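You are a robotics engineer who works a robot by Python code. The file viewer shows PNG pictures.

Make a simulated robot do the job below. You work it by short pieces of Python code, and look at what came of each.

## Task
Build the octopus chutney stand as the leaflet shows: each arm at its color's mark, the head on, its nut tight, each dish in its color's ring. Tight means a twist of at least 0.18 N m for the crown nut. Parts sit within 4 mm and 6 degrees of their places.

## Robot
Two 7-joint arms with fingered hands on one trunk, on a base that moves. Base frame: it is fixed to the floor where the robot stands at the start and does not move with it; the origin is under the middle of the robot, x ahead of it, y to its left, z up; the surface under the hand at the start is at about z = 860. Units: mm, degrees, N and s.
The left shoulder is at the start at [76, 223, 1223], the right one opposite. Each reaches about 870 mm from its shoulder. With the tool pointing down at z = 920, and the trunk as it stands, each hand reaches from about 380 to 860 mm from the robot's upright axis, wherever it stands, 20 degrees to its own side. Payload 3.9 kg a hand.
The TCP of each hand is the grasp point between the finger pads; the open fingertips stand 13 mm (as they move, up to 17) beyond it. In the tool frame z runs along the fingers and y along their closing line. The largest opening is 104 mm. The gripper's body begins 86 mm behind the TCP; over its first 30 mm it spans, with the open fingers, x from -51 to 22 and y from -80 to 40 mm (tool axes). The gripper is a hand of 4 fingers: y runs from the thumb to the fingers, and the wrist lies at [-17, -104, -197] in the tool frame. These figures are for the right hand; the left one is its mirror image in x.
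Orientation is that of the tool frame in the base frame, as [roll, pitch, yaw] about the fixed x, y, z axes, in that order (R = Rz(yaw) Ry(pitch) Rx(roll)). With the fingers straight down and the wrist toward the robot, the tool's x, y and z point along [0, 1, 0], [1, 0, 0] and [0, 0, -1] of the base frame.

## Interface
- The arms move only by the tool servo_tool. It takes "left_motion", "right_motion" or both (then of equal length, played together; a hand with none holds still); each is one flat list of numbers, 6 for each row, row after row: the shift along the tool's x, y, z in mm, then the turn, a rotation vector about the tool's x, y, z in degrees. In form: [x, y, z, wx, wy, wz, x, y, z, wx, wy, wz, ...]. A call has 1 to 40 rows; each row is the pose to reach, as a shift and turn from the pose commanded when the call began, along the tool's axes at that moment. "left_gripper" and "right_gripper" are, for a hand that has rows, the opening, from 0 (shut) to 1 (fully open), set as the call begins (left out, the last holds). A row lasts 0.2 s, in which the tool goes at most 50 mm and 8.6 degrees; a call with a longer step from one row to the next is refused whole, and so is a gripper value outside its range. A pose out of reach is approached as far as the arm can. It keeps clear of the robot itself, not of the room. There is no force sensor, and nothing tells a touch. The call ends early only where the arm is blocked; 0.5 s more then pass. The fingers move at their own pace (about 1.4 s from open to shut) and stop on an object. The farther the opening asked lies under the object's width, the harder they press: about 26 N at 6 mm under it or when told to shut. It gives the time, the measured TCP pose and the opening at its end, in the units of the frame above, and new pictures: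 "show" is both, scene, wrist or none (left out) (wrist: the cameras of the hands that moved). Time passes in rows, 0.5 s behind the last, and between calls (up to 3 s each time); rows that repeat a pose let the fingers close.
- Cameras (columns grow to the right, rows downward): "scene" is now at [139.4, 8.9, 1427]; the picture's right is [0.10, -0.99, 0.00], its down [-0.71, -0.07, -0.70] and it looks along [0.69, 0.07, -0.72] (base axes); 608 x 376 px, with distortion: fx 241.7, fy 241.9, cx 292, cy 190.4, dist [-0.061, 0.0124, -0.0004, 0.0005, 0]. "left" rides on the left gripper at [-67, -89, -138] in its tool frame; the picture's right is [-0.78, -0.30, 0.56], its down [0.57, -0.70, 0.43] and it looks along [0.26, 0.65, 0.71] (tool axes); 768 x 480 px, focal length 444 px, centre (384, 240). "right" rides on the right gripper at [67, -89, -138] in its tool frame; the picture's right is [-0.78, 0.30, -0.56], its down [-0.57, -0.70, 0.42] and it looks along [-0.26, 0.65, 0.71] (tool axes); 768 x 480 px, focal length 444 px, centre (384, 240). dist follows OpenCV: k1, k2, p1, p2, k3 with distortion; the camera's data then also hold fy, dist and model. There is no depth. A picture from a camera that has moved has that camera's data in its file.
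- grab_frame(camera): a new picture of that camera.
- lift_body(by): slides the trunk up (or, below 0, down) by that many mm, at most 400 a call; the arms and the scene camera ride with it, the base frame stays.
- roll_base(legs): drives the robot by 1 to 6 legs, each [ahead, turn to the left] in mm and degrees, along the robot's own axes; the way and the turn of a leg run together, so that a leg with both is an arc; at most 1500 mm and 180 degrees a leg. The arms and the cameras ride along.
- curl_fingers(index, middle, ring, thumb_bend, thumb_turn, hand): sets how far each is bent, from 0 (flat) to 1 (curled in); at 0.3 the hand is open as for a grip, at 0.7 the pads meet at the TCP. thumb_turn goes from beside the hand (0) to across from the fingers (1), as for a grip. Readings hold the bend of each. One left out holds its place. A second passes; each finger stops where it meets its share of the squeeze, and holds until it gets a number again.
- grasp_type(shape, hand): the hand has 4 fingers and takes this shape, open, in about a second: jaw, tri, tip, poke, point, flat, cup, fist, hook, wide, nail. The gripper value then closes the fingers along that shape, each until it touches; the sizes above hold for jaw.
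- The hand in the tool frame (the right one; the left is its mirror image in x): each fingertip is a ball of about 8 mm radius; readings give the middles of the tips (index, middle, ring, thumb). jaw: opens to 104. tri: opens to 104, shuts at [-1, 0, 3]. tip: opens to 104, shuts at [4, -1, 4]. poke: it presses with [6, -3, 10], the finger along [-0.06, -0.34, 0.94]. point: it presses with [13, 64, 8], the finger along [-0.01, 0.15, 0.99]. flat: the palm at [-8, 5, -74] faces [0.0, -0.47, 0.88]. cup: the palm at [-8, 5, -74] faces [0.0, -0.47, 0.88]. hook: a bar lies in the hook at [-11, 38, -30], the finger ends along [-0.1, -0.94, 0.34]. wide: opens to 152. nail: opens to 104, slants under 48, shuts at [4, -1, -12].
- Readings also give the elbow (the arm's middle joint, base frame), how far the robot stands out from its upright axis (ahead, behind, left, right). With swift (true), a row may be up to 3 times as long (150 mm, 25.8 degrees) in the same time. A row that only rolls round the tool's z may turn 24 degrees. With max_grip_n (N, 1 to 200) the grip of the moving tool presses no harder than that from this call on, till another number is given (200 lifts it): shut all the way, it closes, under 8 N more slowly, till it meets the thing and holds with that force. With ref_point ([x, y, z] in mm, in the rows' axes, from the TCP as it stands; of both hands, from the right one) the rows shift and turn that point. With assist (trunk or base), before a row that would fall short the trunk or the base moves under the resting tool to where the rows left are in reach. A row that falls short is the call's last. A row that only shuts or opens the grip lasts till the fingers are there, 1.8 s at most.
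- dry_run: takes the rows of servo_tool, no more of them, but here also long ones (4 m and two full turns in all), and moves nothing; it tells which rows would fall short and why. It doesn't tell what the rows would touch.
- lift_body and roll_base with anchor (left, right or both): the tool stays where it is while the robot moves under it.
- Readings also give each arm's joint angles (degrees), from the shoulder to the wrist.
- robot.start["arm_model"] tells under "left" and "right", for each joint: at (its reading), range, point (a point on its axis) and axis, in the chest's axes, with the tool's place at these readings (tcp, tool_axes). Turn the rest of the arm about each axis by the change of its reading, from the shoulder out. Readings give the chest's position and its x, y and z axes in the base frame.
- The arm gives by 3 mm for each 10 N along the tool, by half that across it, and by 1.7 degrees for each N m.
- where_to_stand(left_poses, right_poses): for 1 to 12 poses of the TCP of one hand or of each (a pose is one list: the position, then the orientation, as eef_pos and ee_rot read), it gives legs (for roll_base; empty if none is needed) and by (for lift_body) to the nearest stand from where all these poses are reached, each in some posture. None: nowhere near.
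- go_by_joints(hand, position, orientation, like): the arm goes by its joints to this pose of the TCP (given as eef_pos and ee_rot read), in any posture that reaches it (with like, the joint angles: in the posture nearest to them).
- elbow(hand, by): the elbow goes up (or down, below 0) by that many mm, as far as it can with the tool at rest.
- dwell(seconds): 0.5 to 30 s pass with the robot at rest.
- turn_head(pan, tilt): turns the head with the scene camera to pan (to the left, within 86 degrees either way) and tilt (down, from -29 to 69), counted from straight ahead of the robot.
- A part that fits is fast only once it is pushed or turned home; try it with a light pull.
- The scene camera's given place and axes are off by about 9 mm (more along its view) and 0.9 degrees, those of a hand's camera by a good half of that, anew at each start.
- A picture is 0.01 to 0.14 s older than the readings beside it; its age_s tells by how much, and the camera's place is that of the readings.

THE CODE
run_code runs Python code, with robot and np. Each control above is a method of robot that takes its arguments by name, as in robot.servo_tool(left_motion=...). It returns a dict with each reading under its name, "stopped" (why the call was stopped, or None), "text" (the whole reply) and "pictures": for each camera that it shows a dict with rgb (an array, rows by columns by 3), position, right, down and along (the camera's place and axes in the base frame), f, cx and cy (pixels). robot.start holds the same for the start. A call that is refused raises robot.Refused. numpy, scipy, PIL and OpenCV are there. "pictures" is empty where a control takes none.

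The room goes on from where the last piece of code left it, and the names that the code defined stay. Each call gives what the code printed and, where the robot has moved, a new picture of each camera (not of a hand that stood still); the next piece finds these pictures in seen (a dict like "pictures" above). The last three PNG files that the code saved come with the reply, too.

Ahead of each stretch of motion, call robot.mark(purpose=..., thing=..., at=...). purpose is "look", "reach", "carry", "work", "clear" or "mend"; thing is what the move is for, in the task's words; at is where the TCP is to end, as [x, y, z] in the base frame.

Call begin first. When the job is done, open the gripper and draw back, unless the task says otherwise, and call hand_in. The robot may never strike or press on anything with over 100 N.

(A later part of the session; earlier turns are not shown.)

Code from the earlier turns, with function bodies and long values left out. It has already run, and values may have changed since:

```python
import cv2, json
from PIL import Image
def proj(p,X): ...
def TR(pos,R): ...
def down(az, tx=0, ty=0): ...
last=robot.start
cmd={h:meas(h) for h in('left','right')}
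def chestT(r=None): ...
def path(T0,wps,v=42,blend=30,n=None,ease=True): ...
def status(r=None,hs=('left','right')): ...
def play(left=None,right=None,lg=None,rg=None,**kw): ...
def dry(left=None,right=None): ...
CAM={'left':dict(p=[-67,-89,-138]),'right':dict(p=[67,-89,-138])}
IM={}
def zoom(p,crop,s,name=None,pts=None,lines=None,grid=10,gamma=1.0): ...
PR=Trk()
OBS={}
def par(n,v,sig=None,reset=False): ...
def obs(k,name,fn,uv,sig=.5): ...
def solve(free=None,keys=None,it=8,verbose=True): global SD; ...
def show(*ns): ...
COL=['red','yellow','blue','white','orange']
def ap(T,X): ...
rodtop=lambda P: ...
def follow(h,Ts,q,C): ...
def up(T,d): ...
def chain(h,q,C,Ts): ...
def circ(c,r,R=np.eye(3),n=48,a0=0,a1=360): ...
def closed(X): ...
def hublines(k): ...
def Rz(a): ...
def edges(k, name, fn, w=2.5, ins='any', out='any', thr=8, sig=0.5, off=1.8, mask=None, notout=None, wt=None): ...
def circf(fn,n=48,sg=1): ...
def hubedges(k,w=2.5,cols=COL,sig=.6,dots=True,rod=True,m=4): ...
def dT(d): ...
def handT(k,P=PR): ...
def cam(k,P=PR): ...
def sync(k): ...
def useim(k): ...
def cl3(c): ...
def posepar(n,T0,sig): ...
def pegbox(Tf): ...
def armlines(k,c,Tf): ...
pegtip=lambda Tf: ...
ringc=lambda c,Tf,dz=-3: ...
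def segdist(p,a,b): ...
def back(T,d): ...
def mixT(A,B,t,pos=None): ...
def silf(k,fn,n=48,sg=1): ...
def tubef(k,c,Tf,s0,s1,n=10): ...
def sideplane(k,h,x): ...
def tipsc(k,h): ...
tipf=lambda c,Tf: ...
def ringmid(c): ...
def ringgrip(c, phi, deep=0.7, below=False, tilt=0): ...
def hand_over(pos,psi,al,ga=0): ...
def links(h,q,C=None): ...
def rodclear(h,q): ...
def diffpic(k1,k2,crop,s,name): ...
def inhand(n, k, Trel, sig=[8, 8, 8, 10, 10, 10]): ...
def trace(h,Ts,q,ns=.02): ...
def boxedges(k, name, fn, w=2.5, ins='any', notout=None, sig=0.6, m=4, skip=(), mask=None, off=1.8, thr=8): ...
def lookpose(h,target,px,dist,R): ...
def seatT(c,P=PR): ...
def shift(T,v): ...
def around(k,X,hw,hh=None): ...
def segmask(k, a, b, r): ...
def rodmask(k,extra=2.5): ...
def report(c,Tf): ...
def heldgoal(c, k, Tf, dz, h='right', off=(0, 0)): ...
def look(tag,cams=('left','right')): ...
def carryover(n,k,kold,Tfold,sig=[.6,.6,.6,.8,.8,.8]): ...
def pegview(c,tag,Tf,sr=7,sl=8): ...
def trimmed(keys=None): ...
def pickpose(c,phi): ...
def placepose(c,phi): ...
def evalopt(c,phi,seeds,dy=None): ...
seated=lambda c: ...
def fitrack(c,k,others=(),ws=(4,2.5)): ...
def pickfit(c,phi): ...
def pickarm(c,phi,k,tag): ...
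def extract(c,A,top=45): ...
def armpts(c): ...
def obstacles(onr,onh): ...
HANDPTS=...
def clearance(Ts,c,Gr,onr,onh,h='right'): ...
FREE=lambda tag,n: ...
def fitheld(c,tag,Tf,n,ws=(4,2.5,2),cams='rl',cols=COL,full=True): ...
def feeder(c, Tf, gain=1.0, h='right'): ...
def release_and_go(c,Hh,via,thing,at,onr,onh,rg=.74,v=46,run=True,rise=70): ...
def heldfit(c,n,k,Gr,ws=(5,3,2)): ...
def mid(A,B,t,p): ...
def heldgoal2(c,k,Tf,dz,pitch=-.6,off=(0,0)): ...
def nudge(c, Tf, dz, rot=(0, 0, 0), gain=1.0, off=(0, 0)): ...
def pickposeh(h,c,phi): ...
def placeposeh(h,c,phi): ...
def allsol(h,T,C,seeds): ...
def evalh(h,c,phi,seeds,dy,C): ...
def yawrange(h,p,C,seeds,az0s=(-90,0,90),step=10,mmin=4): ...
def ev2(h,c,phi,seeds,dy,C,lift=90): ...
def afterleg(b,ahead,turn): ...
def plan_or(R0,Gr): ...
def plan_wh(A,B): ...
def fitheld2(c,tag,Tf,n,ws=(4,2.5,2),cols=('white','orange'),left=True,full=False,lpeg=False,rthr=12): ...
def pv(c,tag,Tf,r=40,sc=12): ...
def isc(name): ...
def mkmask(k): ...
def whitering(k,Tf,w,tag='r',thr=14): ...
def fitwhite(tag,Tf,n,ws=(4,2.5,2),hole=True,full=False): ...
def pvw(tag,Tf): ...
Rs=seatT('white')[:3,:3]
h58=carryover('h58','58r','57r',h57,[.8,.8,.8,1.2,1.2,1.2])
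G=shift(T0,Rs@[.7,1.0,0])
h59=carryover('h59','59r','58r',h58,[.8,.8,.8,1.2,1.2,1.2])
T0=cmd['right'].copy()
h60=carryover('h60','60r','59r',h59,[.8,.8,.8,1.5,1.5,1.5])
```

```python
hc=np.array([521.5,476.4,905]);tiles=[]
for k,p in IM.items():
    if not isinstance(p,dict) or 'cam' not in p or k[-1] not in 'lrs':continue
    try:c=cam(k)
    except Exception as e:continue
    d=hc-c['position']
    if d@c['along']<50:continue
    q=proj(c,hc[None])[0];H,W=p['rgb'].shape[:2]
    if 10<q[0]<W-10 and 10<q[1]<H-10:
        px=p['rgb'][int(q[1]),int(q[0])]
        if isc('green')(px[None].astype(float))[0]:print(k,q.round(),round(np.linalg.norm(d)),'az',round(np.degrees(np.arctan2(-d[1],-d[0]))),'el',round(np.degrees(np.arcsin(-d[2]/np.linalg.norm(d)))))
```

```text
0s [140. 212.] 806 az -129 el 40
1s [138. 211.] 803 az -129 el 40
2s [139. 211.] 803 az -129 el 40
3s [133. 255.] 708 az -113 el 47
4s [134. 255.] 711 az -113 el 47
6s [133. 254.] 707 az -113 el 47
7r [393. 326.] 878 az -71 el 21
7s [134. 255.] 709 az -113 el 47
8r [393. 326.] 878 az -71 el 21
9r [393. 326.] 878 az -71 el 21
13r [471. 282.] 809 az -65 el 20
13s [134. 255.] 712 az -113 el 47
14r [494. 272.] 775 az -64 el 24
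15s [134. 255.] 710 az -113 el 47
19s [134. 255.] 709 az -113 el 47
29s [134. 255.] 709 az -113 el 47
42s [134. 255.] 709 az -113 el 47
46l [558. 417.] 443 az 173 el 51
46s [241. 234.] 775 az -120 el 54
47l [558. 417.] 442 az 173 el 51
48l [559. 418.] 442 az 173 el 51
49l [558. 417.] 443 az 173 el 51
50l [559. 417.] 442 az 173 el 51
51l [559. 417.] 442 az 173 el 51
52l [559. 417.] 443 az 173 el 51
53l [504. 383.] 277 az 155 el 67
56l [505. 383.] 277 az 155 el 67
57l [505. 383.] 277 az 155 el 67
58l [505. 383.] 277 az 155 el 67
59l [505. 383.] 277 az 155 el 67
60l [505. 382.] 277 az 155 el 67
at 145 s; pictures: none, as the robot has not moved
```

```python
par('hd0',[521.5,476.4,945,208],[5,5,5,20],reset=True)      # top-hole centre, face azimuth
par('hdg',[27,30,27,29,84,4.3,12],[4,6,6,4,3,1,2],reset=True) # a, c, depth of centre, collar r, height, hole r, flat r
par('hde',[22,31,58],[6,10,8],reset=True)
head0=lambda P:TR(P['hd0'][:3],Rz(P['hd0'][3]))
def ellf(k,Tf,n=48,zmin=-.45):
    cp=cam(k)['position'];a_=np.radians(np.arange(n)*360/n)
    def sil(P,a_):
        T=Tf(P);g=P['hdg'];S=np.array([g[0],g[0],g[1]]);c0=np.array([0,0,-g[2]])
        e=(ap(np.linalg.inv(T),cp)[0]-c0)/S;d=np.linalg.norm(e);e/=d
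        u=np.cross(e,[0,0,1.]);u/=np.linalg.norm(u);v=np.cross(e,u)
        U=np.cos(a_)[:,None]*u+np.sin(a_)[:,None]*v;Y=e/d+np.sqrt(1-1/d**2)*U
        return ap(T,Y*S+c0),ap(T,Y*S*1.01+c0),Y[:,2]
    keep=sil(PR,a_)[2]>zmin;a_=a_[keep]
    def f(P):
        X,O,_=sil(P,a_);return X,sil(P,a_+.01)[0],O
    return f
hcirc=lambda Tf,r,z:(lambda P:(ap(Tf(P),[0,0,z(P)])[0],r(P),Tf(P)[:3,:3]))
eyef=lambda Tf,sg:(lambda P:ap(Tf(P),[P['hde'][0]*np.cos(np.radians(P['hde'][1])),sg*P['hde'][0]*np.sin(np.radians(P['hde'][1])),-P['hde'][2]]))
def headedges(k,Tf,w,tag='',hole=True,collar=True,zmin=-.45,off=2,mask=None):
    o=[edges(k,'hell'+tag,ellf(k,Tf,zmin=zmin),w,ins='green',notout='green',sig=.7,off=off,mask=mask)]
    if collar:o.append(edges(k,'hcol'+tag,circf(hcirc(Tf,lambda P:P['hdg'][3],lambda P:-P['hdg'][4]),48),w,ins='green',notout='green',sig=.7,off=off,mask=mask))
    if hole:o.append(edges(k,'hhole'+tag,circf(hcirc(Tf,lambda P:P['hdg'][5],lambda P:0),16),min(w,3),sig=.5,thr=12,off=1))
    return o
def headlines(k,Tf):
    c=cam(k);g=PR['hdg'];T=Tf(PR);L=[proj(c,closed(ellf(k,Tf,zmin=-2)(PR)[0]))]
    for r,z in((g[3],-g[4]),(g[5],0),(g[6],0),(g[0],-g[2])):L.append(proj(c,closed(ap(T,circ([0,0,z],r)))))
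    for sg in(1,-1):L.append(proj(c,closed(circ(eyef(Tf,sg)(PR)[0],1.5,n=8))))
    return L
obs('60l','htop',lambda P:P['hd0'][:3][None],(474.6,368.4),.5);obs('46l','htop',lambda P:P['hd0'][:3][None],(534.3,392.6),.5)
obs('46l','eye-',eyef(head0,-1),(586.8,450.2),1.);obs('46l','eye+',eyef(head0,1),(594.5,422),1.5);obs('60l','eye-',eyef(head0,-1),(555,398.5),2.5)
OBS[('x','headontable')]=lambda P:np.array([(P['hd0'][2]-P['hdg'][4]-861.5)/1.])
solve(free=['hd0','hde','e_60l','e_46l'],it=3)
for w in(8,5,3,2):
    o=[headedges(k,head0,w) for k in('60l','46l')]+[headedges(k,head0,min(w,2),hole=False,off=1.3,zmin=-.3) for k in('14r','13r')]
    solve(free=['hd0','hdg','hde','e_60l','e_46l','e_14r','e_13r'],it=3,verbose=w==2)
print(o);show('hd0','hdg','hde','e_60l','e_46l')
a=zoom(IM['60l'],(425,310,600,465),4,lines=headlines('60l',head0),grid=20,gamma=.7);b=zoom(IM['46l'],(500,356,635,480),5,lines=headlines('46l',head0),grid=20,gamma=.7)
Image.fromarray(np.hstack([a,b])).save('a.png')
a=zoom(IM['14r'],around('14r',hc,40),9,lines=headlines('14r',head0),grid=20,gamma=.7);b=zoom(IM['14r'],around('14r',hc,40),9,grid=20,gamma=.7)
Image.fromarray(np.hstack([a,b])).save('b.png')
```

```text
worst [(('60l', 'k_blk'), 1.2), (('46l', 'hubrim'), 1.0), (('60l', 'hubrim'), 1.0), (('46l', 'holewhite'), 0.8), (('60l', 'rodside'), 0.6), (('46l', 'holeorange'), 0.5), (('46l', 'rodside'), 0.5), (('46l', 'dotred'), 0.5)]
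worst [(('60l', 'k_blk'), 1.2), (('46l', 'hubrim'), 1.0), (('60l', 'hubrim'), 1.0), (('13r', 'j_peg'), 0.9), (('13r', 'hcol'), 0.9), (('13r', 'jring1yellow'), 0.8), (('46l', 'holewhite'), 0.8), (('x', 'headontable'), 0.8)]
[[22, 21, 16], [28, 14, 16], [13, 18], [21, 22]]
hd0 [521.48 476.73 944.96 204.97] +- [0.4  0.29 0.47 2.94]
hdg [28.71 32.77 29.05 29.51 84.23  4.23 12.  ] +- [0.14 0.91 0.63 0.16 0.37 0.06 2.  ]
hde [22.54 34.41 62.83] +- [1.45 2.94 2.62]
e_60l [-1.04 -0.19  0.53  0.01 -0.06 -0.  ] +- [0.32 0.37 0.39 0.06 0.08 0.06]
e_46l [-0.   -0.2   0.1   0.05  0.01  0.02] +- [0.44 0.45 0.52 0.07 0.07 0.06]
at 145 s; pictures: a.png, b.png
```

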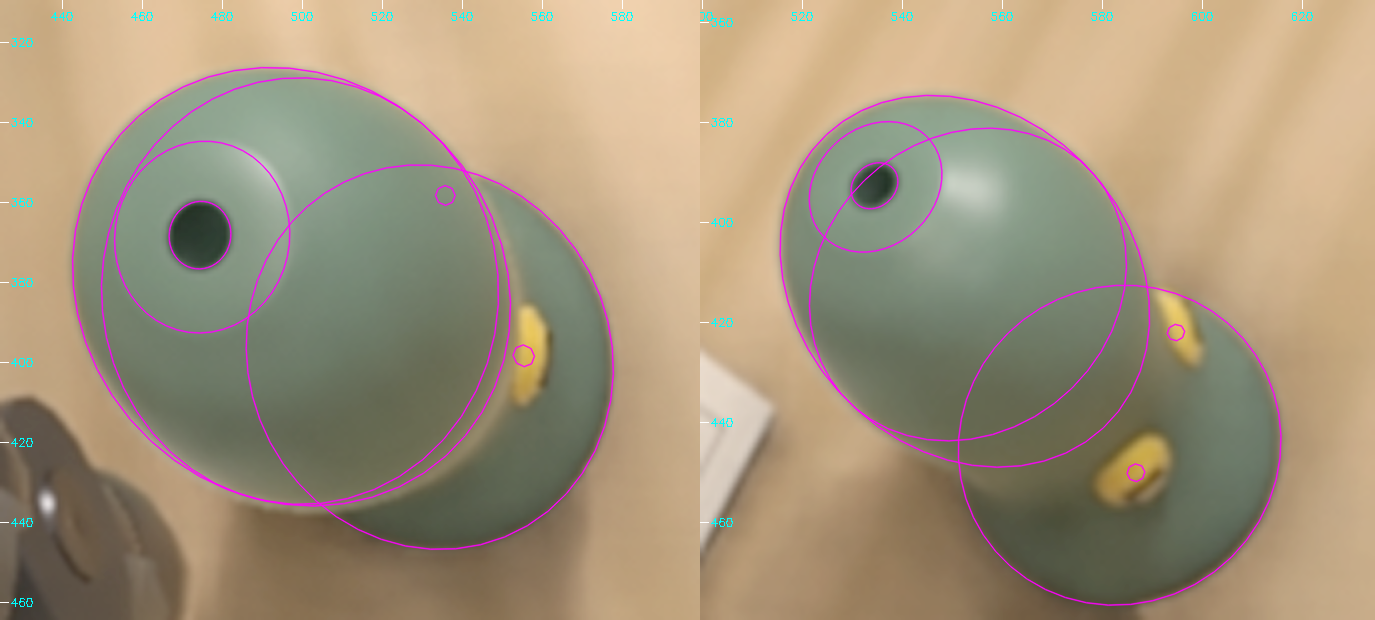

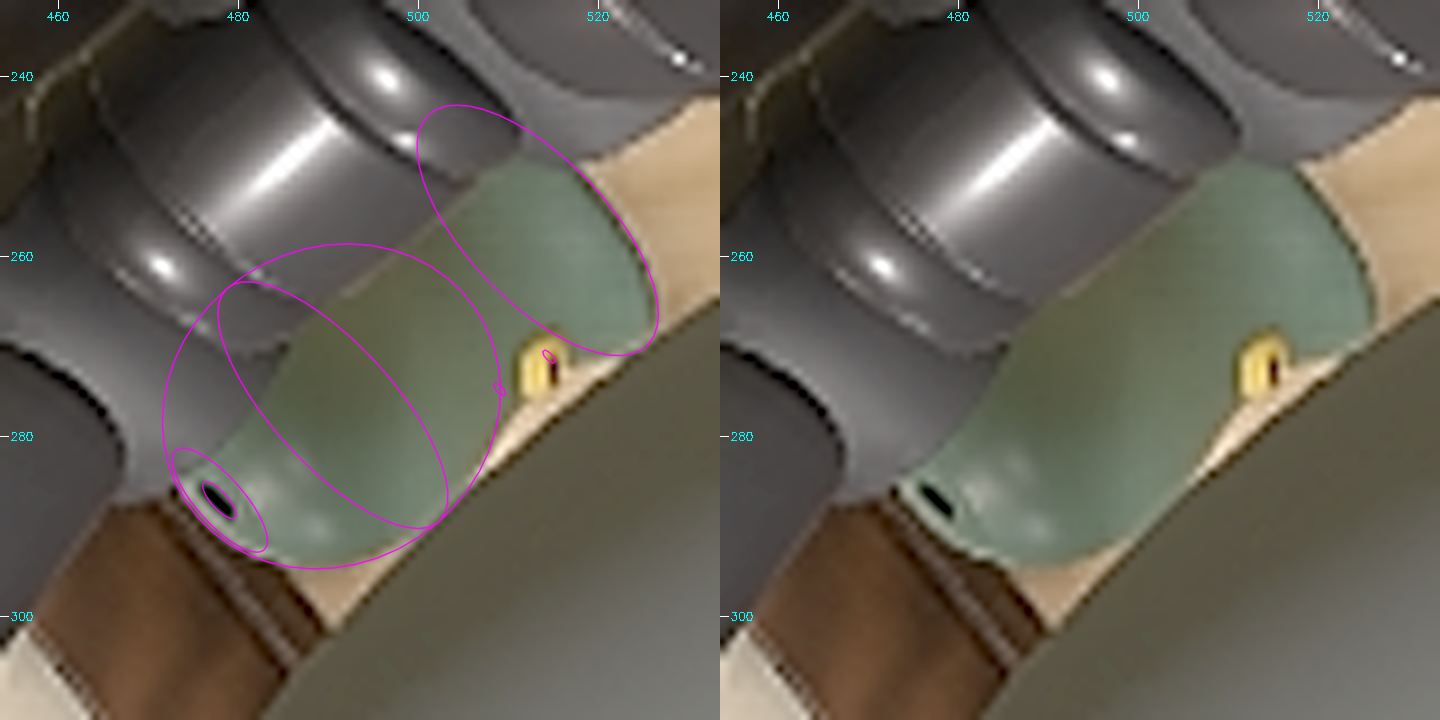

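```python
obs('14r','eye+',eyef(head0,1),(514.2,272.3),.7)
solve(free=['hd0','hdg','hde','e_60l','e_46l','e_14r','e_13r'],it=3,verbose=False);show('hd0','hde')
C=chestT();qR=np.array(last['right_joint angles']);qL=np.array(last['left_joint angles'])
rt=rodtop(PR);res=[]
sync('60r');R0=cmd['right'].copy()
for az in range(20,150,15):
  for tx in(-20,-30,-40):
    for ty in(-20,0,20):
      for px in((200,220),(280,150),(150,300)):
        T=lookpose('right',rt+[0,0,10],px,300,down(az,tx,ty));cp=(T@CAM['right'])[:3,3];d=cp-rt
        el=np.degrees(np.arcsin(d[2]/np.linalg.norm(d)));ca=np.degrees(np.arctan2(d[1],d[0]))
        if not(5<el<22):continue
        H=ap(T,np.vstack([HANDPTS,[[0,60,8],[0,-60,8]]]));hd=np.linalg.norm(H[:,:2]-rt[:2],axis=1).min()
        if hd<150 or H[:,2].min()<960:continue
        o=follow('right',path(R0,[up(R0,100),T],v=160,ease=False)+[T,T],qR,C)
        if max(a[1] for a in o)<3:res.append((round(o[-1][2]),round(min(a[2] for a in o)),az,tx,ty,px,round(ca),round(el),round(hd),T[:3,3].round().tolist(),o[-1][0].round().tolist()))
for r_ in sorted(res,key=lambda a:-a[0])[:14]:print(r_)
```

```text
hd0 [521.48 476.73 944.97 203.68] +- [0.4  0.29 0.47 1.68]
hde [23.2  33.12 61.49] +- [0.75 1.65 1.06]
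sync right [ 1.58  0.13 -0.57] [ 0.08  0.34 -0.24]
at 145 s; pictures: none, as the robot has not moved
```

```python
res=[];why={}
for az in range(15,150,15):
  for tx in(-15,-25,-35):
    for ty in(-20,0,20):
      for px in((200,220),(280,150),(130,130)):
        T=lookpose('right',rt+[0,0,10],px,340,down(az,tx,ty));cp=(T@CAM['right'])[:3,3];d=cp-rt
        el=np.degrees(np.arcsin(d[2]/np.linalg.norm(d)));ca=np.degrees(np.arctan2(d[1],d[0]))
        H=ap(T,np.vstack([HANDPTS,[[0,60,8],[0,-60,8]]]));hd=np.linalg.norm(H[:,:2]-rt[:2],axis=1).min()
        if az==75:print(tx,ty,px,round(el),round(ca),round(hd),T[:3,3].round())
        if not(5<el<25) or hd<140 or H[:,2].min()<960:continue
        o=follow('right',path(R0,[up(R0,100),T],v=100,ease=False)+[T,T],qR,C)
        res.append((round(o[-1][2]),round(min(a[2] for a in o)),round(max(a[1] for a in o)),az,tx,ty,px,round(ca),round(el),round(hd),T[:3,3].round().tolist(),o[-1][0].round().tolist()))
for r_ in sorted(res,key=lambda a:a[2]*3-a[0])[:14]:print(r_)
```

```text
-15 -20 (200, 220) 43 -121 84 [ 607.   48. 1195.]
-15 -20 (280, 150) 31 -118 126 [ 597.    4. 1134.]
-15 -20 (130, 130) 43 -105 141 [ 672.   18. 1193.]
-15 0 (200, 220) 45 -98 120 [ 666.   39. 1171.]
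-15 0 (280, 150) 33 -102 140 [ 640.   -1. 1113.]
-15 0 (130, 130) 39 -84 181 [ 729.   16. 1145.]
-15 20 (200, 220) 39 -76 154 [ 715.   38. 1129.]
-15 20 (280, 150) 29 -85 154 [ 675.   -1. 1078.]
-15 20 (130, 130) 30 -67 207 [ 768.   23. 1083.]
-25 -20 (200, 220) 34 -119 108 [ 601.   25. 1169.]
-25 -20 (280, 150) 22 -117 140 [ 594.   -8. 1102.]
-25 -20 (130, 130) 33 -105 159 [ 666.   -5. 1165.]
-25 0 (200, 220) 35 -98 133 [ 661.   19. 1147.]
-25 0 (280, 150) 23 -102 150 [ 638.  -11. 1082.]
-25 0 (130, 130) 30 -86 189 [ 725.    0. 1121.]
-25 20 (200, 220) 30 -79 161 [ 712.   25. 1108.]
-25 20 (280, 150) 20 -87 159 [ 674.   -5. 1049.]
-25 20 (130, 130) 22 -70 209 [ 767.   17. 1062.]
-35 -20 (200, 220) 24 -118 130 [ 596.    6. 1140.]
-35 -20 (280, 150) 12 -117 151 [ 592.  -16. 1068.]
-35 -20 (130, 130) 23 -105 176 [ 661.  -23. 1134.]
-35 0 (200, 220) 25 -99 147 [ 657.    4. 1120.]
-35 0 (280, 150) 13 -102 157 [ 637.  -15. 1050.]
-35 0 (130, 130) 21 -87 197 [ 722.  -11. 1094.]
-35 20 (200, 220) 21 -81 167 [ 709.   16. 1084.]
-35 20 (280, 150) 10 -88 160 [ 674.   -3. 1020.]
-35 20 (130, 130) 14 -72 211 [ 766.   16. 1041.]
(54, 35, 0, 105, -35, 0, (130, 130), -57, 21, 197, [805.0, 75.0, 1094.0], [40.0, 82.0, -68.0, 80.0, -2.0, 61.0, 66.0])
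(53, 35, 0, 90, -35, 20, (200, 220), -66, 21, 167, [750.0, 49.0, 1084.0], [33.0, 89.0, -68.0, 91.0, 5.0, 60.0, 73.0])
(53, 35, 0, 90, -35, 20, (280, 150), -73, 10, 160, [721.0, 22.0, 1020.0], [25.0, 87.0, -68.0, 91.0, 6.0, 60.0, 64.0])
(53, 35, 0, 120, -35, -20, (130, 130), -60, 23, 176, [793.0, 79.0, 1134.0], [37.0, 90.0, -63.0, 91.0, 2.0, 56.0, 49.0])
(52, 35, 0, 90, -25, 20, (130, 130), -55, 22, 209, [805.0, 66.0, 1062.0], [45.0, 79.0, -74.0, 73.0, -8.0, 63.0, 87.0])
(49, 35, 0, 135, -25, -20, (280, 150), -57, 22, 140, [767.0, 81.0, 1102.0], [46.0, 85.0, -71.0, 85.0, -13.0, 66.0, 51.0])
(48, 35, 0, 75, -35, 20, (130, 130), -72, 14, 211, [766.0, 16.0, 1041.0], [18.0, 92.0, -62.0, 96.0, 18.0, 49.0, 61.0])
(48, 35, 0, 90, -35, 20, (130, 130), -57, 14, 211, [805.0, 64.0, 1041.0], [38.0, 74.0, -70.0, 68.0, -0.0, 67.0, 76.0])
(47, 35, 0, 90, -25, 20, (280, 150), -72, 20, 159, [721.0, 20.0, 1049.0], [33.0, 94.0, -72.0, 97.0, -1.0, 54.0, 76.0])
(47, 35, 0, 105, -35, 0, (280, 150), -72, 13, 157, [733.0, 29.0, 1050.0], [26.0, 93.0, -67.0, 97.0, 6.0, 55.0, 51.0])
(46, 35, 0, 120, -25, 0, (280, 150), -57, 23, 150, [767.0, 72.0, 1082.0], [50.0, 81.0, -75.0, 79.0, -16.0, 69.0, 69.0])
(44, 35, 0, 75, -25, 20, (130, 130), -70, 22, 209, [767.0, 17.0, 1062.0], [28.0, 98.0, -67.0, 100.0, 9.0, 43.0, 76.0])
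(43, 35, 0, 120, -35, -20, (280, 150), -72, 12, 151, [738.0, 36.0, 1068.0], [23.0, 95.0, -63.0, 101.0, 9.0, 54.0, 33.0])
(42, 35, 0, 135, -35, -20, (280, 150), -57, 12, 151, [772.0, 76.0, 1068.0], [40.0, 78.0, -70.0, 76.0, -6.0, 73.0, 44.0])
at 145 s; pictures: none, as the robot has not moved
```

```python
OBSR=lookpose('right',rt+[0,0,10],(280,160),330,down(76,-35,20));print(OBSR[:3,3],(OBSR@CAM['right'])[:3,3])
Ts1=[R0]*2+[up(R0,6),up(R0,22)]
Ts2=path(up(R0,22),[up(R0,75),mixT(R0,OBSR,.5,np.array([735,160,1060.])),OBSR],v=48,blend=35)
sync('60l');L0=cmd['left'].copy()
AZH=-45
GH=TR(PR['hd0'][:3]+[0,0,-PR['hdg'][2]-3+3.7],down(AZH))@TR([-.5,1.5,0],np.eye(3))
TL=path(L0,[up(GH,50),GH],v=22,blend=20)
print(len(Ts2),len(TL),GH[:3,3],dry(right=Ts1+Ts2,left=[L0]*4+TL)['text'][:200])
print(clearance(Ts1+Ts2,None,np.eye(4),[],COL)[1]);b,q2=trace('right',Ts1+Ts2,qR);print(b.T[:3],q2.round())
PL=TR([603,186,1094],down(AZH-2))
W=[GH,up(GH,185),PL,up(PL,-96)]
print(chain('left',qL,C,W),dry(left=W)['text'][:200])
c=cam('60r');Ck=OBSR@CAM['right']@dT(PR['cam_right']);c.update(position=Ck[:3,3],right=Ck[:3,0],down=Ck[:3,1],along=Ck[:3,2])
print(proj(c,np.array([rt+[0,0,95],rt,rt-[0,0,103]])).round())
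```

```text
[ 674.89    8.83 1025.38] [ 620.79 -143.02 1099.33]
sync left [ 0.22 -0.58 -0.51] [0.08 0.18 0.06]
14 8 [522.18 475.31 916.62] every row is in reach
left fingertips at the last pose, as now bent (base frame): [[547.0, 435.0, 913.0], [563.0, 450.0, 913.0], [538.0, 502.0, 971.0], [487.0, 510.0, 914.0]]
right fingertips at the l
[ 4  4  5 13 30 55 79 80 77 69 68 69 77 91 97 88 84 83]
[[  0   0   0   0   0   0   0   0   0   0   0   0   0   0   0   0   0   0]
 [ 38  38  37  37  36  36  39  41  44  46  49  54  55  48  41  35  30  29]
 [121 121 120 115 109 103  99 100 108 119 132 135 136 143 155 171 185 192]] [  4. 101. -57. 115.  29.  44.  44.]
([(0, 50), (0, 37), (0, 25), (0, 31)], array([ 50.95,  37.1 , -67.17, 112.83,  60.85, -55.06,  -0.34])) every row is in reach
left fingertips at the last pose, as now bent (base frame): [[626.0, 145.0, 994.0], [643.0, 159.0, 994.0], [620.0, 212.0, 1052.0], [569.0, 222.0, 995.0]]
[[322.  41.]
 [275. 173.]
 [232. 296.]]
at 145 s; pictures: scene
```

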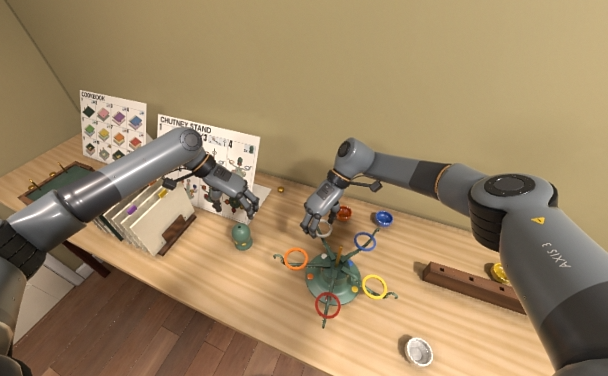

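```python
robot.mark(purpose='clear',thing='white arm',at=list(up(R0,22)[:3,3]))
play(right=Ts1,rg=.74)
robot.mark(purpose='reach',thing='head',at=list(GH[:3,3]))
TL=path(L0,[up(GH,50),GH],n=len(Ts2)-2,blend=20)
play(right=Ts2,left=[L0]*2+TL);status()
look('61')
zoom(IM['61l'],(300,200,620,480),3.2,'a.png',lines=headlines('61l',head0),grid=20,gamma=.7)
zoom(IM['61r'],(60,100,420,420),3,'b.png',lines=hublines('61r'),grid=20,gamma=.7);
```

```text
t 150.3 stopped None chest [176.1, 6.8, 1328.8] base [178.4, 6.7, 33.5]
left [521.3, 475.7, 917.3] [179.9, -0.1, 44.7] w 81.6 err [-0.88  0.39  0.68] [-0.   -0.14 -0.3 ] q [33.2, 56.2, -46.0, 93.6, 92.5, -56.9, -53.5]
right [674.4, 6.6, 1026.7] [143.5, -16.0, 177.9] w 78.5 err [-0.49 -2.23  1.32] [-0.19 -0.26  0.16] q [19.9, 103.0, -74.7, 116.9, 32.5, 45.0, 40.1]
at 150 s; pictures: scene, right, left, a.png, b.png
```

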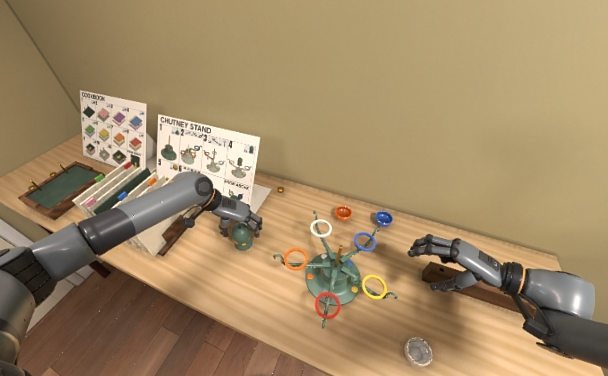

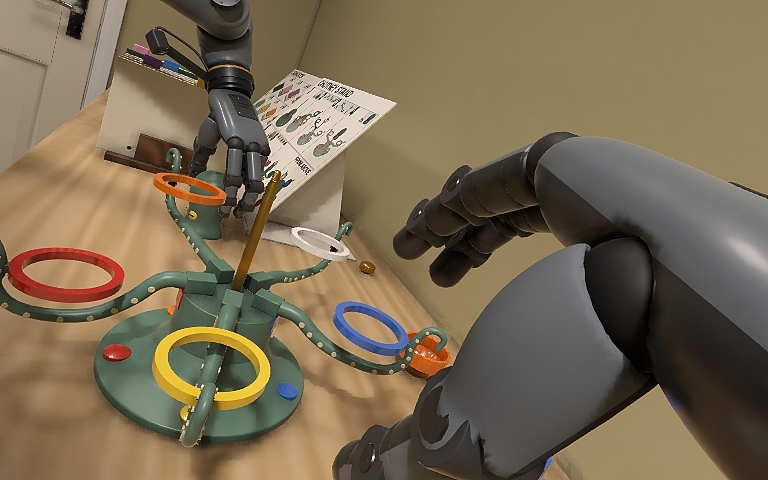

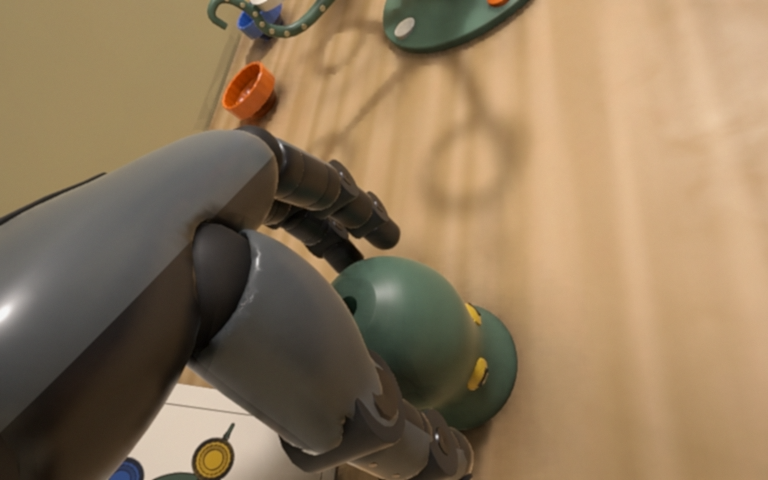

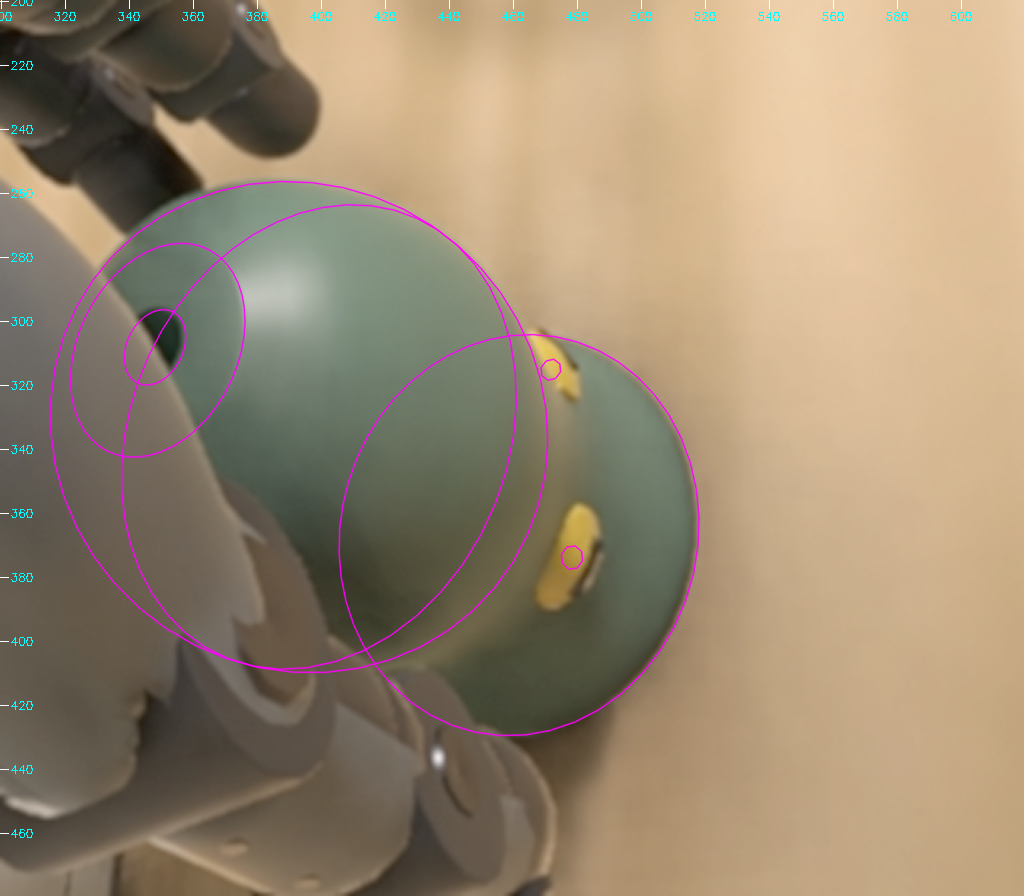

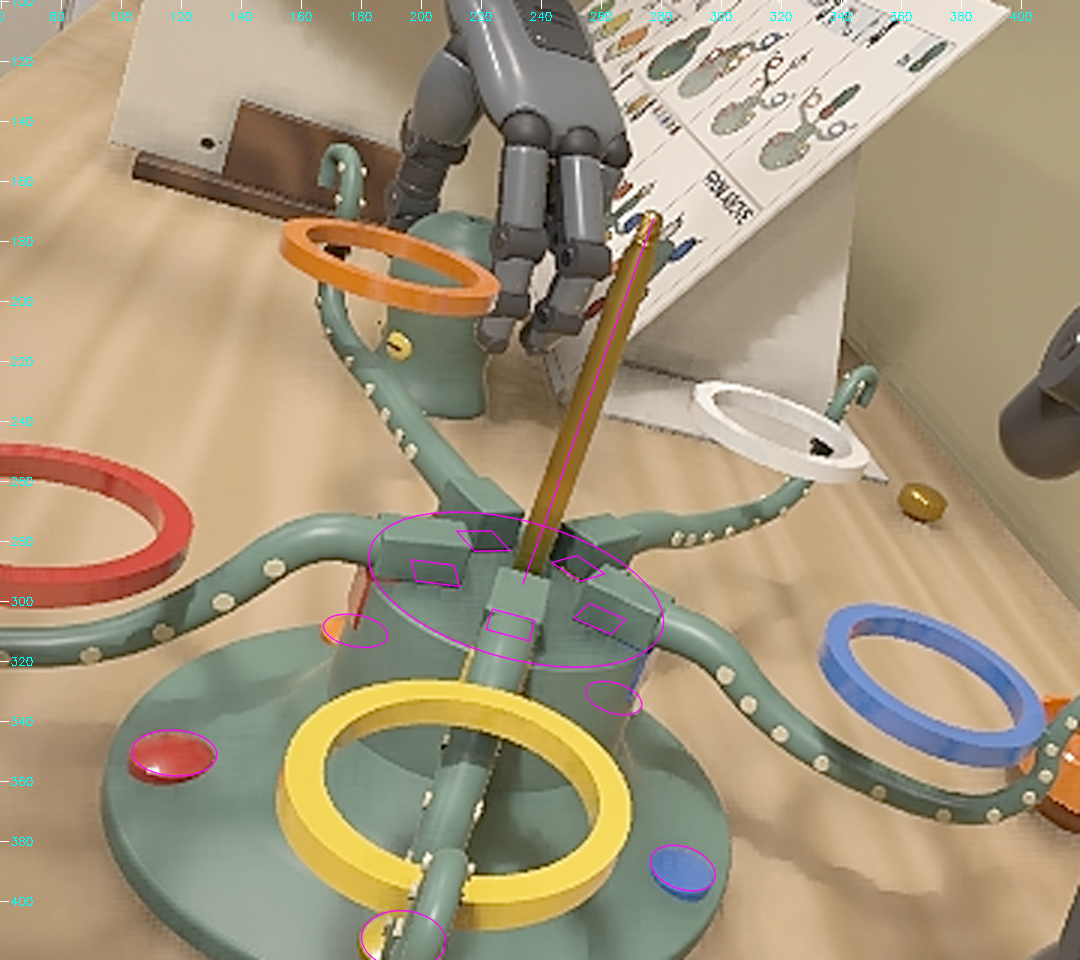

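```python
def nothand(k):
    im=IM[k]['rgb'];hsv=cv2.cvtColor(im,cv2.COLOR_RGB2HSV);g=isc('green')(im.reshape(-1,3).astype(float)).reshape(480,768)
    M=((hsv[...,1]<75)&~g&(hsv[...,2]<150)).astype(np.uint8);M=cv2.morphologyEx(M,cv2.MORPH_OPEN,np.ones((5,5)));M=cv2.dilate(M,np.ones((7,7)))
    return lambda e,X:M[np.clip(e[:,1].round().astype(int),0,479),np.clip(e[:,0].round().astype(int),0,767)]==0
obs('61l','eye-',eyef(head0,-1),(479.5,374),1.5);obs('61l','eye+',eyef(head0,1),(473,314),2);obs('61r','eye+',eyef(head0,1),(192.5,215.3),1)
for w in(3,2):
    o=[headedges('61l',head0,w,hole=False,mask=nothand('61l')),hubedges('61r',w,cols=[],dots=True,rod=True)]
    solve(it=2,verbose=w==2)
print(o);show('hd0','hdg','hde','e_61l','e_61r','rodr','odo2')
r=play(left=[cmd['left']]*7,lg=0.0,max_grip_n=18);print(r['left_gripper_width'],r['left_fingertips'],r['left_bend'])
look('62',('left',))
zoom(IM['62l'],(300,200,620,480),3.2,'a.png',lines=headlines('62l',head0),grid=20,gamma=.7);
```

```text
worst [(('x', 'block_on_rack'), 2.6), (('49r', 'k_peg'), 1.8), (('48r', 'kring0orange'), 1.7), (('56r', 'holewhite'), 1.6), (('57r', 'holewhite'), 1.5), (('6l', 'f_tube'), 1.4), (('22r', 'kring0red'), 1.4), (('39l', 'k_blk'), 1.4)]
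[[11, 12], [36, 20, 10, 2, 6, 0, 0]]
hd0 [521.32 476.46 945.34 204.28] +- [0.52 0.41 0.49 1.08]
hdg [28.63 33.18 29.18 29.38 84.3   4.22 12.  ] +- [0.13 0.81 0.58 0.15 0.34 0.06 2.  ]
hde [23.43 33.24 61.8 ] +- [0.51 1.06 0.81]
e_61l [ 0.18  0.14  0.54 -0.04 -0.01  0.  ] +- [0.31 0.4  0.49 0.11 0.1  0.11]
e_61r [-0.01  0.96 -0.28 -0.02  0.    0.02] +- [0.36 0.41 0.55 0.09 0.08 0.09]
rodr [3.87] +- [0.02]
odo2 [-0.24  0.21 -0.05] +- [0.26 0.57 0.05]
46.2 [[-8.8, 29.3, 4.4], [10.9, 29.3, 3.9], [30.2, -7.2, -62.1], [0.0, -36.2, 3.2]] [0.53, 0.54, 1.0, 0.5, 1.0]
at 153 s; pictures: scene, left, a.png
```

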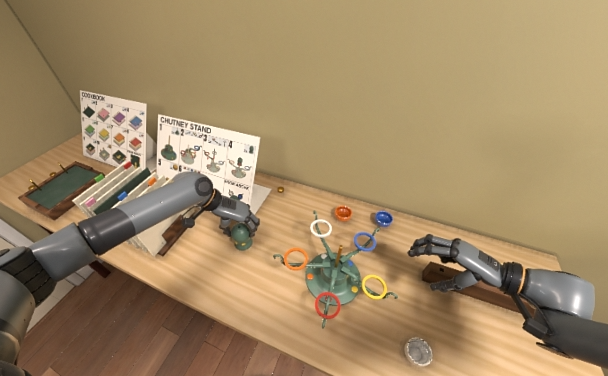

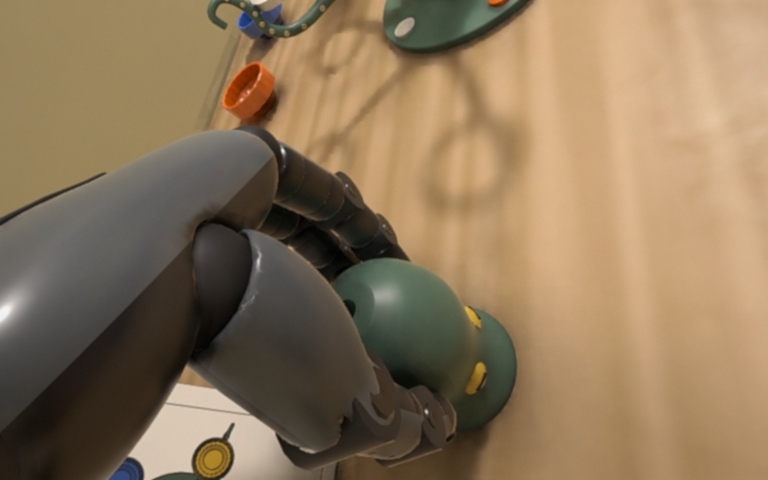

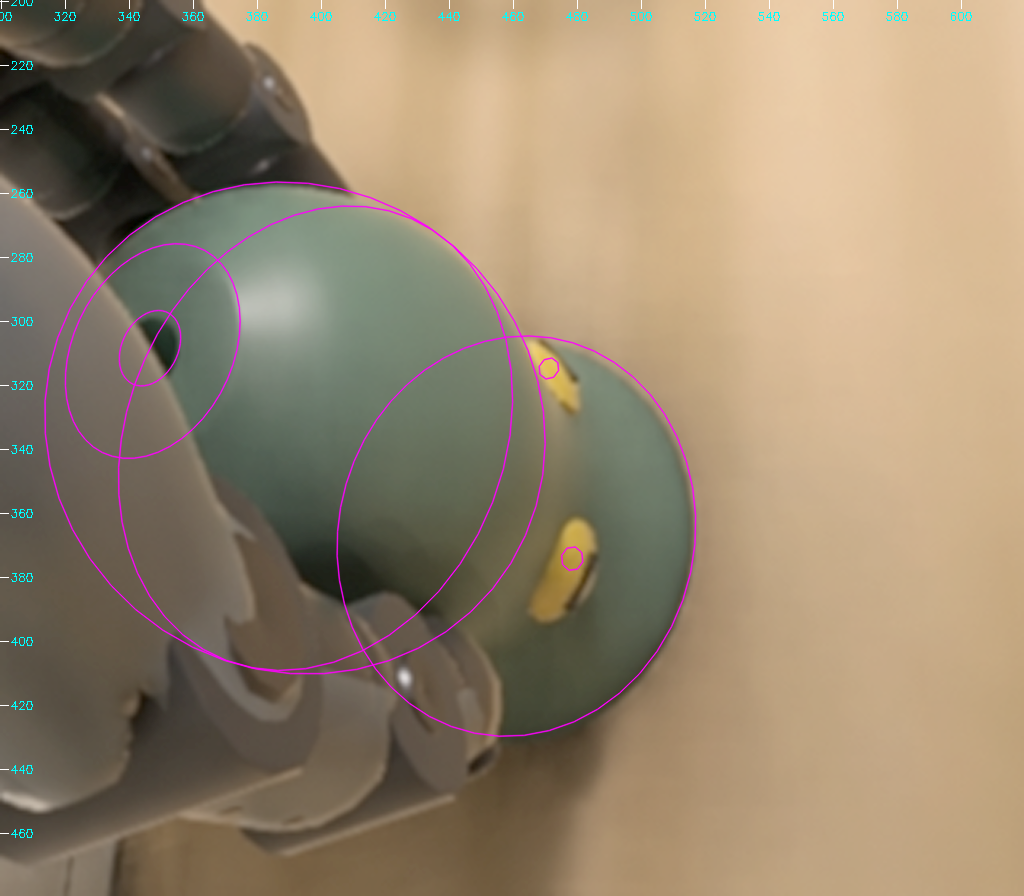

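```python
def headinhand(n,k,Trel,sig=[2,2,2,3,3,4]):
    par(n,np.zeros(6),sig,reset=True);useim(k);Trel=Trel.copy();Cc=TR([0,0,-29],np.eye(3));Ci=np.linalg.inv(Cc)
    return lambda P:handT(k,P)@Trel@Cc@dT(P[n])@Ci
def eyeblobs(k,Tf):
    # centres of the yellow eyes near where the model has them
    im=IM[k]['rgb'];hsv=cv2.cvtColor(im,cv2.COLOR_RGB2HSV).astype(int);M=((hsv[...,0]>=18)&(hsv[...,0]<32)&(hsv[...,1]>125)&(hsv[...,2]>110)).astype(np.uint8)
    M=cv2.morphologyEx(M,cv2.MORPH_CLOSE,np.ones((3,3)));n,lab,st,ce=cv2.connectedComponentsWithStats(M);o={}
    for sg in(-1,1):
        q=proj(cam(k),eyef(Tf,sg)(PR))[0];d=np.linalg.norm(ce[1:]-q,axis=1)+1e3*(st[1:,4]<25)
        if len(d) and d.min()<12:o[sg]=ce[1+d.argmin()]
    return o
e0=eyeblobs('61l',head0);EOFF={sg:proj(cam('61l'),eyef(head0,sg)(PR))[0]-e0[sg] for sg in e0};print(e0,EOFF)
def fitownhead(k,Tf,n,ws=(4,2.5,2),free=None):
    for w in ws:
        o=headedges(k,Tf,w,hole=False,mask=nothand(k))
        for sg,uv in eyeblobs(k,Tf).items():obs(k,'eye%d'%sg,eyef(Tf,sg),uv+EOFF[sg],.5)
        solve(free=free or [n],it=3,verbose=False)
    return o
g62=headinhand('g62','62l',np.linalg.inv(handT('61l'))@head0(PR),[2,2,.5,.7,.7,4]);print(fitownhead('62l',g62,'g62'),PR['g62'])
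sync('62l');Gh=np.linalg.inv(g62(PR))@handT('62l')
HSEAT=TR(PR['hub'][:3]+[0,0,12+PR['hdg'][4]],Rz(PR['hub'][3]))
HH=TR(rodtop(PR)+[0,0,10+PR['hdg'][4]],Rz(PR['hub'][3]))@Gh
L0=cmd['left'].copy()
TL=[up(L0,4)]+path(up(L0,4),[up(L0,75),mixT(L0,HH,.4,np.r_[552,370,HH[2,3]+4]),up(HH,4),HH],v=40,blend=35)
print(len(TL),dry(left=TL)['text'][:100]);Gi=np.linalg.inv(Gh);O=obstacles([],COL)
HP_=np.vstack([circ([0,0,-84],30,n=16),[[0,0,-84]],circ([0,0,-29],29,n=12)])
print([round(np.linalg.norm(ap(T@Gi,HP_)[:,None]-O,axis=2).min()) for T in TL]);print(np.array([T[:3,3] for T in TL]).round().T)
```

```text
{-1: array([477.87, 372.52]), 1: array([472.92, 313.3 ])} {-1: array([0.6 , 1.46]), 1: array([-1.76,  1.09])}
[6, 13] [-0.61 -1.04  0.15 -0.14 -0.15 -1.2 ]
sync left [ 0.13 -0.38  0.35] [ 0.03 -0.06 -0.35]
13 every row is in reach
left fingertips at the last pose, as now bent (base frame): [[619.0, 158.0, 10
[160, 155, 143, 126, 101, 78, 69, 62, 62, 54, 24, 24, 17]
[[ 522.  522.  523.  528.  536.  543.  551.  562.  572.  583.  593.  601.  604.]
 [ 475.  475.  472.  454.  428.  401.  372.  336.  298.  261.  223.  195.  184.]
 [ 921.  941.  979. 1013. 1041. 1069. 1093. 1102. 1102. 1102. 1102. 1101. 1098.]]
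at 153 s; pictures: scene
```

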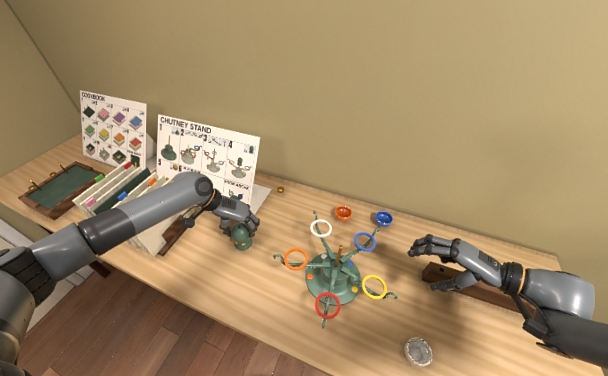

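```python
robot.mark(purpose='carry',thing='head',at=list((HSEAT@Gh)[:3,3]))
play(left=TL+[TL[-1]]);status()
look('63')
g63=headinhand('g63','63l',np.linalg.inv(handT('62l'))@g62(PR),[1,1,1.5,2,2,2]);useim('63r')
zoom(IM['63l'],(320,220,620,480),3.4,'a.png',lines=headlines('63l',g63)+hublines('63l'),grid=20,gamma=.7)
zoom(IM['63r'],(200,0,400,230),4.5,'b.png',lines=headlines('63r',g63)+hublines('63r'),grid=20,gamma=.7);
```

```text
t 156.1 stopped None chest [176.3, 7.1, 1328.9] base [178.4, 6.6, 33.5]
left [605.5, 186.3, 1097.1] [179.8, 0.1, 43.4] w 46.3 err [ 1.51  2.53 -0.62] [-0.14  0.21  0.28] q [56.2, 38.4, -57.4, 118.7, 68.7, -65.3, 3.2]
right [674.7, 6.9, 1026.6] [143.4, -16.0, 177.8] w 78.5 err [-0.19 -1.93  1.22] [-0.1  -0.27  0.03] q [19.9, 102.9, -74.7, 116.9, 32.6, 44.9, 40.1]
at 156 s; pictures: scene, left, a.png, b.png
```

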